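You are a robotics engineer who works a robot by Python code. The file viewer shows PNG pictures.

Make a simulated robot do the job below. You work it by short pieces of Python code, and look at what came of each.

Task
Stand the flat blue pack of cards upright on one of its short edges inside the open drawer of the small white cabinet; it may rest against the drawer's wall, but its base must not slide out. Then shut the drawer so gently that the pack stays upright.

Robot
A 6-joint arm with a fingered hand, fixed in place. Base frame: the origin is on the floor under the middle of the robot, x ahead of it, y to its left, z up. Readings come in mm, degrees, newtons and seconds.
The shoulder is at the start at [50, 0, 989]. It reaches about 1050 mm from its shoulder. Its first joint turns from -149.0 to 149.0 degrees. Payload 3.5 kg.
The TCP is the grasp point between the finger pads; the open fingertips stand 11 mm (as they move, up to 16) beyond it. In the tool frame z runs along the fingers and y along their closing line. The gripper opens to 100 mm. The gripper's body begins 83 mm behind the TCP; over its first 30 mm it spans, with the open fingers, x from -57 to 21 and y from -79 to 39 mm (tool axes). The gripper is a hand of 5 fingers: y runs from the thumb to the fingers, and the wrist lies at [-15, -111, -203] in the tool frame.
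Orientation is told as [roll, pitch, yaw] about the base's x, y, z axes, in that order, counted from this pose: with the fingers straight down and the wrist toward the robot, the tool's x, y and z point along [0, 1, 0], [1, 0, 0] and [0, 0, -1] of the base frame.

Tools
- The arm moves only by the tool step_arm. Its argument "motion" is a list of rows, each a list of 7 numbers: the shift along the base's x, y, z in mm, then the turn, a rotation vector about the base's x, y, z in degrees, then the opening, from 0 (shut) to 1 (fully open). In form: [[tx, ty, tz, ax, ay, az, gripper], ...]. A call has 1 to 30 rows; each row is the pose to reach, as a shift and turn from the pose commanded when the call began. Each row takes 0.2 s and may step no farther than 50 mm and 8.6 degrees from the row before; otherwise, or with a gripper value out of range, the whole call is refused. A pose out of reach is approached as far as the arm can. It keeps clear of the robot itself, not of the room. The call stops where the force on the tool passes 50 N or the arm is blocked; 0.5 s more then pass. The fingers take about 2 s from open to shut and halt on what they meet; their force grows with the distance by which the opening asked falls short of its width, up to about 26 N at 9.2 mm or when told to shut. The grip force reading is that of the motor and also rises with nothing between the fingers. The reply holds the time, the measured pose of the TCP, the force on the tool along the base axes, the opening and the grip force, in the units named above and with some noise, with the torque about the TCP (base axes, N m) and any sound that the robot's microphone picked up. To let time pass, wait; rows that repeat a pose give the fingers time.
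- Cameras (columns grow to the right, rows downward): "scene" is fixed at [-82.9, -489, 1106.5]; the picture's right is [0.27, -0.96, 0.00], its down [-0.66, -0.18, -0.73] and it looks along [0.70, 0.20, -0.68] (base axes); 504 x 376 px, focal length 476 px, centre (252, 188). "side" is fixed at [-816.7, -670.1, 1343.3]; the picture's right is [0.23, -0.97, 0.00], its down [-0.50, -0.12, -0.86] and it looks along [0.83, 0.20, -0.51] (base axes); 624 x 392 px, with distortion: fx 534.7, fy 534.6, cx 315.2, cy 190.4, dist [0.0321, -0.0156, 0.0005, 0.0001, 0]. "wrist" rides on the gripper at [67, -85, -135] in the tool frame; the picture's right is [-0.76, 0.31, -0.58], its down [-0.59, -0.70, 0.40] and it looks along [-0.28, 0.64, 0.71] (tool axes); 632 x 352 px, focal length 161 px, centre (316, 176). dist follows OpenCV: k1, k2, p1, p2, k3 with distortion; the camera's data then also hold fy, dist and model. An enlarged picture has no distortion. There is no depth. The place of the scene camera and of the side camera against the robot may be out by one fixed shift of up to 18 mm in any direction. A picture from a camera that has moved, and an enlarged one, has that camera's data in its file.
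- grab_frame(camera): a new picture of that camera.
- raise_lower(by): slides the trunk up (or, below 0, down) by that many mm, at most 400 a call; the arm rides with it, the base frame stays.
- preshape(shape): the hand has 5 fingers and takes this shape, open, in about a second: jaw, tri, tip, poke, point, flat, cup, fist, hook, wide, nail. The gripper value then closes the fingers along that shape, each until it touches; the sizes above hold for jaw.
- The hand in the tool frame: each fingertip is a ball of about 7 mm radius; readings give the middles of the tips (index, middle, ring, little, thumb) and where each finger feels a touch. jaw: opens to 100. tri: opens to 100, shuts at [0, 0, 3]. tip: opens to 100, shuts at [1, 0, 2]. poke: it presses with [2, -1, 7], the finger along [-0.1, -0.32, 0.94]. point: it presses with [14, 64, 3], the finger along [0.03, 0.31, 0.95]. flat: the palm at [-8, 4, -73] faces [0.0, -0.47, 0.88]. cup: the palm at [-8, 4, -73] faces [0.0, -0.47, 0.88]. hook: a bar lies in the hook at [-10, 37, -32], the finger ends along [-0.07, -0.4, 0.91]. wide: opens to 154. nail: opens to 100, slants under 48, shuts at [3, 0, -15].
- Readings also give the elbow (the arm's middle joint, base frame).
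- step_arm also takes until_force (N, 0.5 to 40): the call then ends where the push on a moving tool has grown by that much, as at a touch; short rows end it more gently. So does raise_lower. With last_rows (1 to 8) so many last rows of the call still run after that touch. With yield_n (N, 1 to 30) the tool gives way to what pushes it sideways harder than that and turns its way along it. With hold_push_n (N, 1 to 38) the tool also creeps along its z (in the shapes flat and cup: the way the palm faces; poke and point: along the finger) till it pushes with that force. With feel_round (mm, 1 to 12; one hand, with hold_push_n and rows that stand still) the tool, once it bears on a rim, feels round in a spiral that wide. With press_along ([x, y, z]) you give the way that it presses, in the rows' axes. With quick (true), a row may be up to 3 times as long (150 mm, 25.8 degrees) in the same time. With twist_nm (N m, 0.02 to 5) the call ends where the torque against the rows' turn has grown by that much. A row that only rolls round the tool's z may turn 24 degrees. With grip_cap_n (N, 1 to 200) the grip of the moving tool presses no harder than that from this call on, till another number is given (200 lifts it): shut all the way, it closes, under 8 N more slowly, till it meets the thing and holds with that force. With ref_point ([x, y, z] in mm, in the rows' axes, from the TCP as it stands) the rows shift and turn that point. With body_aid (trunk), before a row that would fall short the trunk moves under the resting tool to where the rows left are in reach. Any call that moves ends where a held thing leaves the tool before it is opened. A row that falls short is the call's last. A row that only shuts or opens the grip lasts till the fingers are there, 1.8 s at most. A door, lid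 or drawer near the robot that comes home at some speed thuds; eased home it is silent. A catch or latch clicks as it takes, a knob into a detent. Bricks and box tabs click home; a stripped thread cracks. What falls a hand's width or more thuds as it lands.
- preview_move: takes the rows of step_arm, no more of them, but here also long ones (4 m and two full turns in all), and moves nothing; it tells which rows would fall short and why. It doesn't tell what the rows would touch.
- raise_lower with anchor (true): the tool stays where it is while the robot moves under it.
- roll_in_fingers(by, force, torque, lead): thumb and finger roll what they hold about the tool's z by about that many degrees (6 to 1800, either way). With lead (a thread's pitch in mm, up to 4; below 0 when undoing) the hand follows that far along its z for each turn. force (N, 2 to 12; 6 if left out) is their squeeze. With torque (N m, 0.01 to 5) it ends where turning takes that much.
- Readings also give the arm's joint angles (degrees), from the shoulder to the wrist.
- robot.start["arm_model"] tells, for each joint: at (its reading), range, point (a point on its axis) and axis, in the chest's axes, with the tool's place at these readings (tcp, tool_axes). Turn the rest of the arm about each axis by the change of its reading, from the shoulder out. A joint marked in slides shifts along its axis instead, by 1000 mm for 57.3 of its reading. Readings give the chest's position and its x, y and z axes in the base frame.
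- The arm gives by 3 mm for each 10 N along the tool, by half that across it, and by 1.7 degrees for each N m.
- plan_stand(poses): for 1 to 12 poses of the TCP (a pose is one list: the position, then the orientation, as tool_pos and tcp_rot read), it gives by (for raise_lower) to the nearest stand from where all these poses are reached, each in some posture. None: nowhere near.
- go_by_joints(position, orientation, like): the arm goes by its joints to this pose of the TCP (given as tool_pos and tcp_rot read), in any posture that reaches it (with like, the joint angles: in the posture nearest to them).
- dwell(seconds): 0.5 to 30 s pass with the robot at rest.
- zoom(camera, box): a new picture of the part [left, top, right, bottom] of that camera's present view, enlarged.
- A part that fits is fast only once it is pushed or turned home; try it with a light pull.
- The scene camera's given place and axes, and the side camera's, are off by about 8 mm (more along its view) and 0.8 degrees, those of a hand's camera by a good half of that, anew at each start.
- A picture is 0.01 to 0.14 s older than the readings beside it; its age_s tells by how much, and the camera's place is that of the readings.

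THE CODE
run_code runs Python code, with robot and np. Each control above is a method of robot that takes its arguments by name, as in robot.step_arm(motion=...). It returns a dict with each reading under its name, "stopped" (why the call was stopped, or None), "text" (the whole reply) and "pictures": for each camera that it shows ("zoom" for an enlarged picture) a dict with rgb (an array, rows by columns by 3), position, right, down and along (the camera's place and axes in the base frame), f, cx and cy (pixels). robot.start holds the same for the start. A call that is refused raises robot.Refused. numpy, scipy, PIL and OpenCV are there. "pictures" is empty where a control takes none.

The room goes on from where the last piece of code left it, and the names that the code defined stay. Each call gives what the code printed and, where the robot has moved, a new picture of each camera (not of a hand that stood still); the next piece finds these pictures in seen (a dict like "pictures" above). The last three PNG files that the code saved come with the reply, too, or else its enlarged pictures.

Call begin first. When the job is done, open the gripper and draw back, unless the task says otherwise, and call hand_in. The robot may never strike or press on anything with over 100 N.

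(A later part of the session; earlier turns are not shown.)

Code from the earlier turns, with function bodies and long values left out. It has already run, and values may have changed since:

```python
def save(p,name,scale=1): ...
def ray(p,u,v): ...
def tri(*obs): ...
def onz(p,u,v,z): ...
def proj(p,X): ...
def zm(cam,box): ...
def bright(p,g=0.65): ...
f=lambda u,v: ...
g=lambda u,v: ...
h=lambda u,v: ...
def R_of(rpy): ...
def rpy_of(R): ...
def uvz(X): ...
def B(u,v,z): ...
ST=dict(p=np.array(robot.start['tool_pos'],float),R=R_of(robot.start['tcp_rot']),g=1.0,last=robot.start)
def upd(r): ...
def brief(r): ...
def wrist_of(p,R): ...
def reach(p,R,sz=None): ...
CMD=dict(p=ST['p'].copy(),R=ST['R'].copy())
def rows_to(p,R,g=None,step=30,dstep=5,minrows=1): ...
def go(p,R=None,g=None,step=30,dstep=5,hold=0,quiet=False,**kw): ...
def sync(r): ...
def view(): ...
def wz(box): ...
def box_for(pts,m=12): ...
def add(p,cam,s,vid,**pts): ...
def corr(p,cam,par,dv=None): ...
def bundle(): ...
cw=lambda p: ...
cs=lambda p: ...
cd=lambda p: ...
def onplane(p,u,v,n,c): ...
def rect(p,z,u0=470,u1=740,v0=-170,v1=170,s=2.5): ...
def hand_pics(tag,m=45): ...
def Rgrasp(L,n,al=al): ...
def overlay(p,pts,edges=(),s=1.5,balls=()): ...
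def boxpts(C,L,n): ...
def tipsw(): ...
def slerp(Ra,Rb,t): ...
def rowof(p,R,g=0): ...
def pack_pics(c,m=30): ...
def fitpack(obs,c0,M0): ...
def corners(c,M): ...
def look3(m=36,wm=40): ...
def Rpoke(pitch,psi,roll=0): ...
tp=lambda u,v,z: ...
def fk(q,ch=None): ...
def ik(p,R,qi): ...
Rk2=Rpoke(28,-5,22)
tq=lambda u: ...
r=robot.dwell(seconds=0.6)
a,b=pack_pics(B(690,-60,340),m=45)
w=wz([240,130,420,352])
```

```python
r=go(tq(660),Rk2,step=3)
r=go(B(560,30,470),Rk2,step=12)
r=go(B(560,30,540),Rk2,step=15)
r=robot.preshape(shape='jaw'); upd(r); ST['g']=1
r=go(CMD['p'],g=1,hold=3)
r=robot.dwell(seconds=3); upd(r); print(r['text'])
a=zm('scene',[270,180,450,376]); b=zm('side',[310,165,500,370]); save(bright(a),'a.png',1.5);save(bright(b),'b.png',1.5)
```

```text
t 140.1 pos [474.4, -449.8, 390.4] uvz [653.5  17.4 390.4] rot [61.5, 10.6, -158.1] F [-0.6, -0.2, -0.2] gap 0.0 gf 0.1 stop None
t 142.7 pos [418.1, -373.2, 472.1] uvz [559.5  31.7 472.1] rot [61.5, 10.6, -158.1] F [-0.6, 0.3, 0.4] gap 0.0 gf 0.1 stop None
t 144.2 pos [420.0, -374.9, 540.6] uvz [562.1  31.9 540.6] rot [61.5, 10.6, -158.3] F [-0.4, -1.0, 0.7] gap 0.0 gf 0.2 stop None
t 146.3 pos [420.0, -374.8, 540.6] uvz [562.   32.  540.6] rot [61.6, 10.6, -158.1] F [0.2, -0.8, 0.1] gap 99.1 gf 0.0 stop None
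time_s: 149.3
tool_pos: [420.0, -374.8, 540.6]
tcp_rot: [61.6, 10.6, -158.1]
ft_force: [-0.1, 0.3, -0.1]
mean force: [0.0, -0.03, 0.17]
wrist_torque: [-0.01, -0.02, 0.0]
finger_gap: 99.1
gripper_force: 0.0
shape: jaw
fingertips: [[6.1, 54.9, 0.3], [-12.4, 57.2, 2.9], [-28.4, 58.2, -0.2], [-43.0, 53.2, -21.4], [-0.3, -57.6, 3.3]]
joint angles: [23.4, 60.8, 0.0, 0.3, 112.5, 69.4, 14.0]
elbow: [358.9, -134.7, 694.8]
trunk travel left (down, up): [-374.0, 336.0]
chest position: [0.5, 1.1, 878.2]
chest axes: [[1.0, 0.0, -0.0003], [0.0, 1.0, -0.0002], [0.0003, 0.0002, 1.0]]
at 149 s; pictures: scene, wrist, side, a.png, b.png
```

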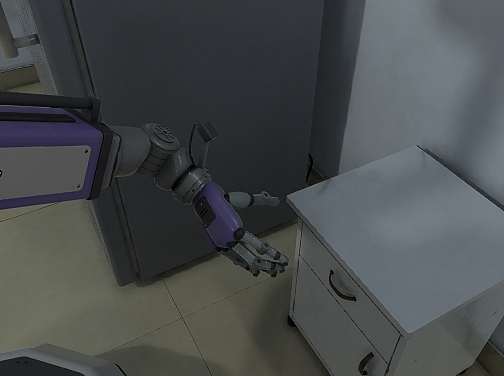

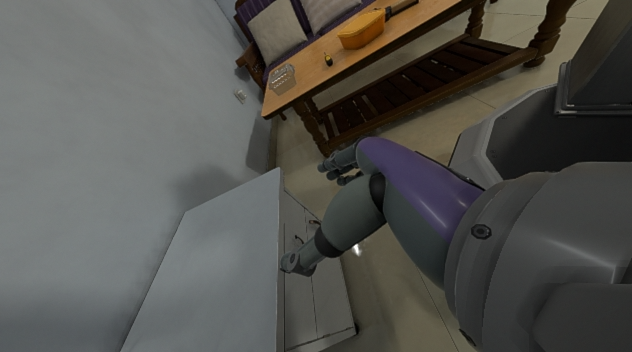

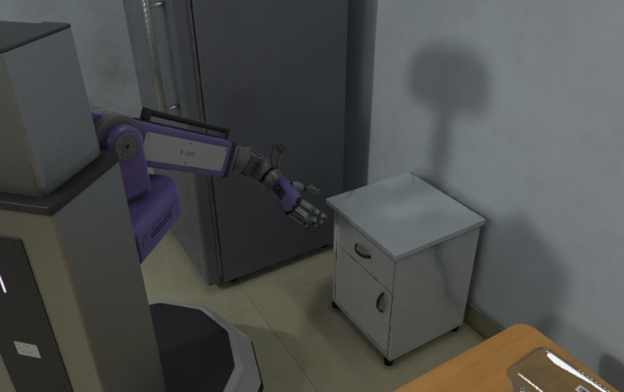

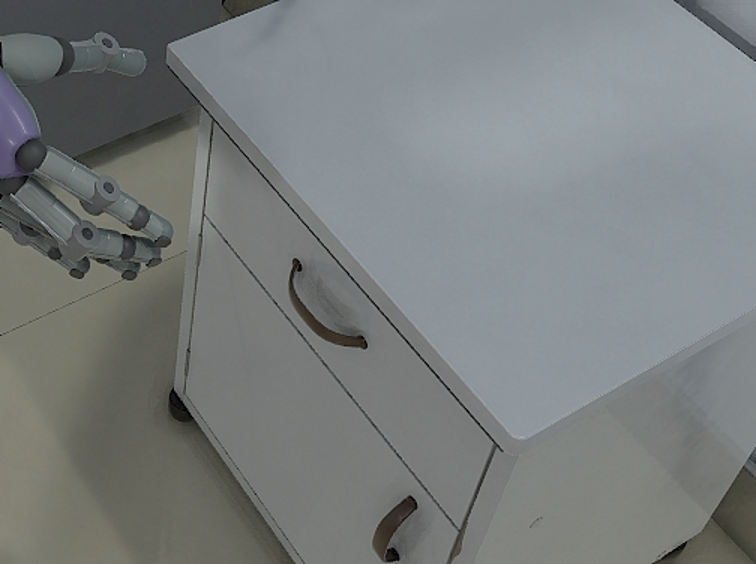

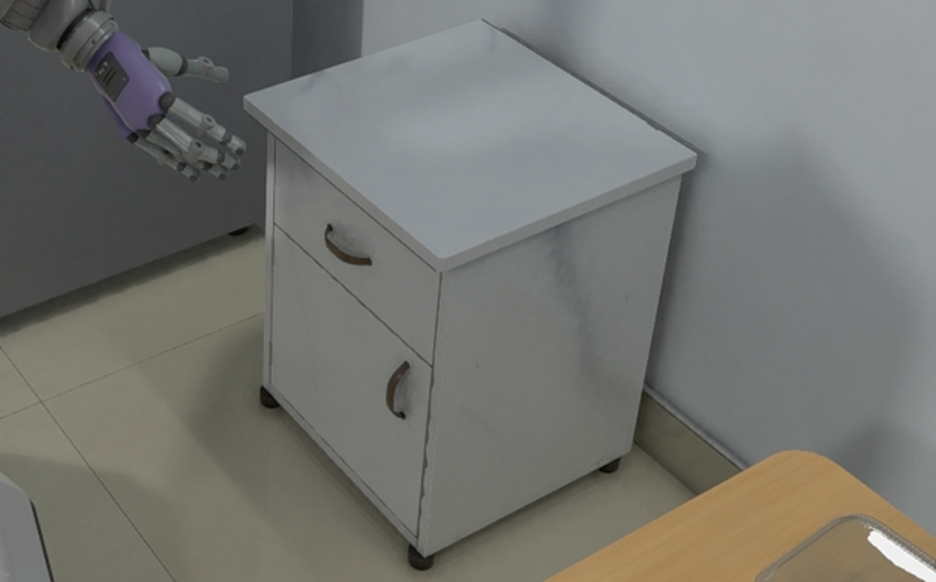

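Request:
hand_in()

```text
Handed in.
```

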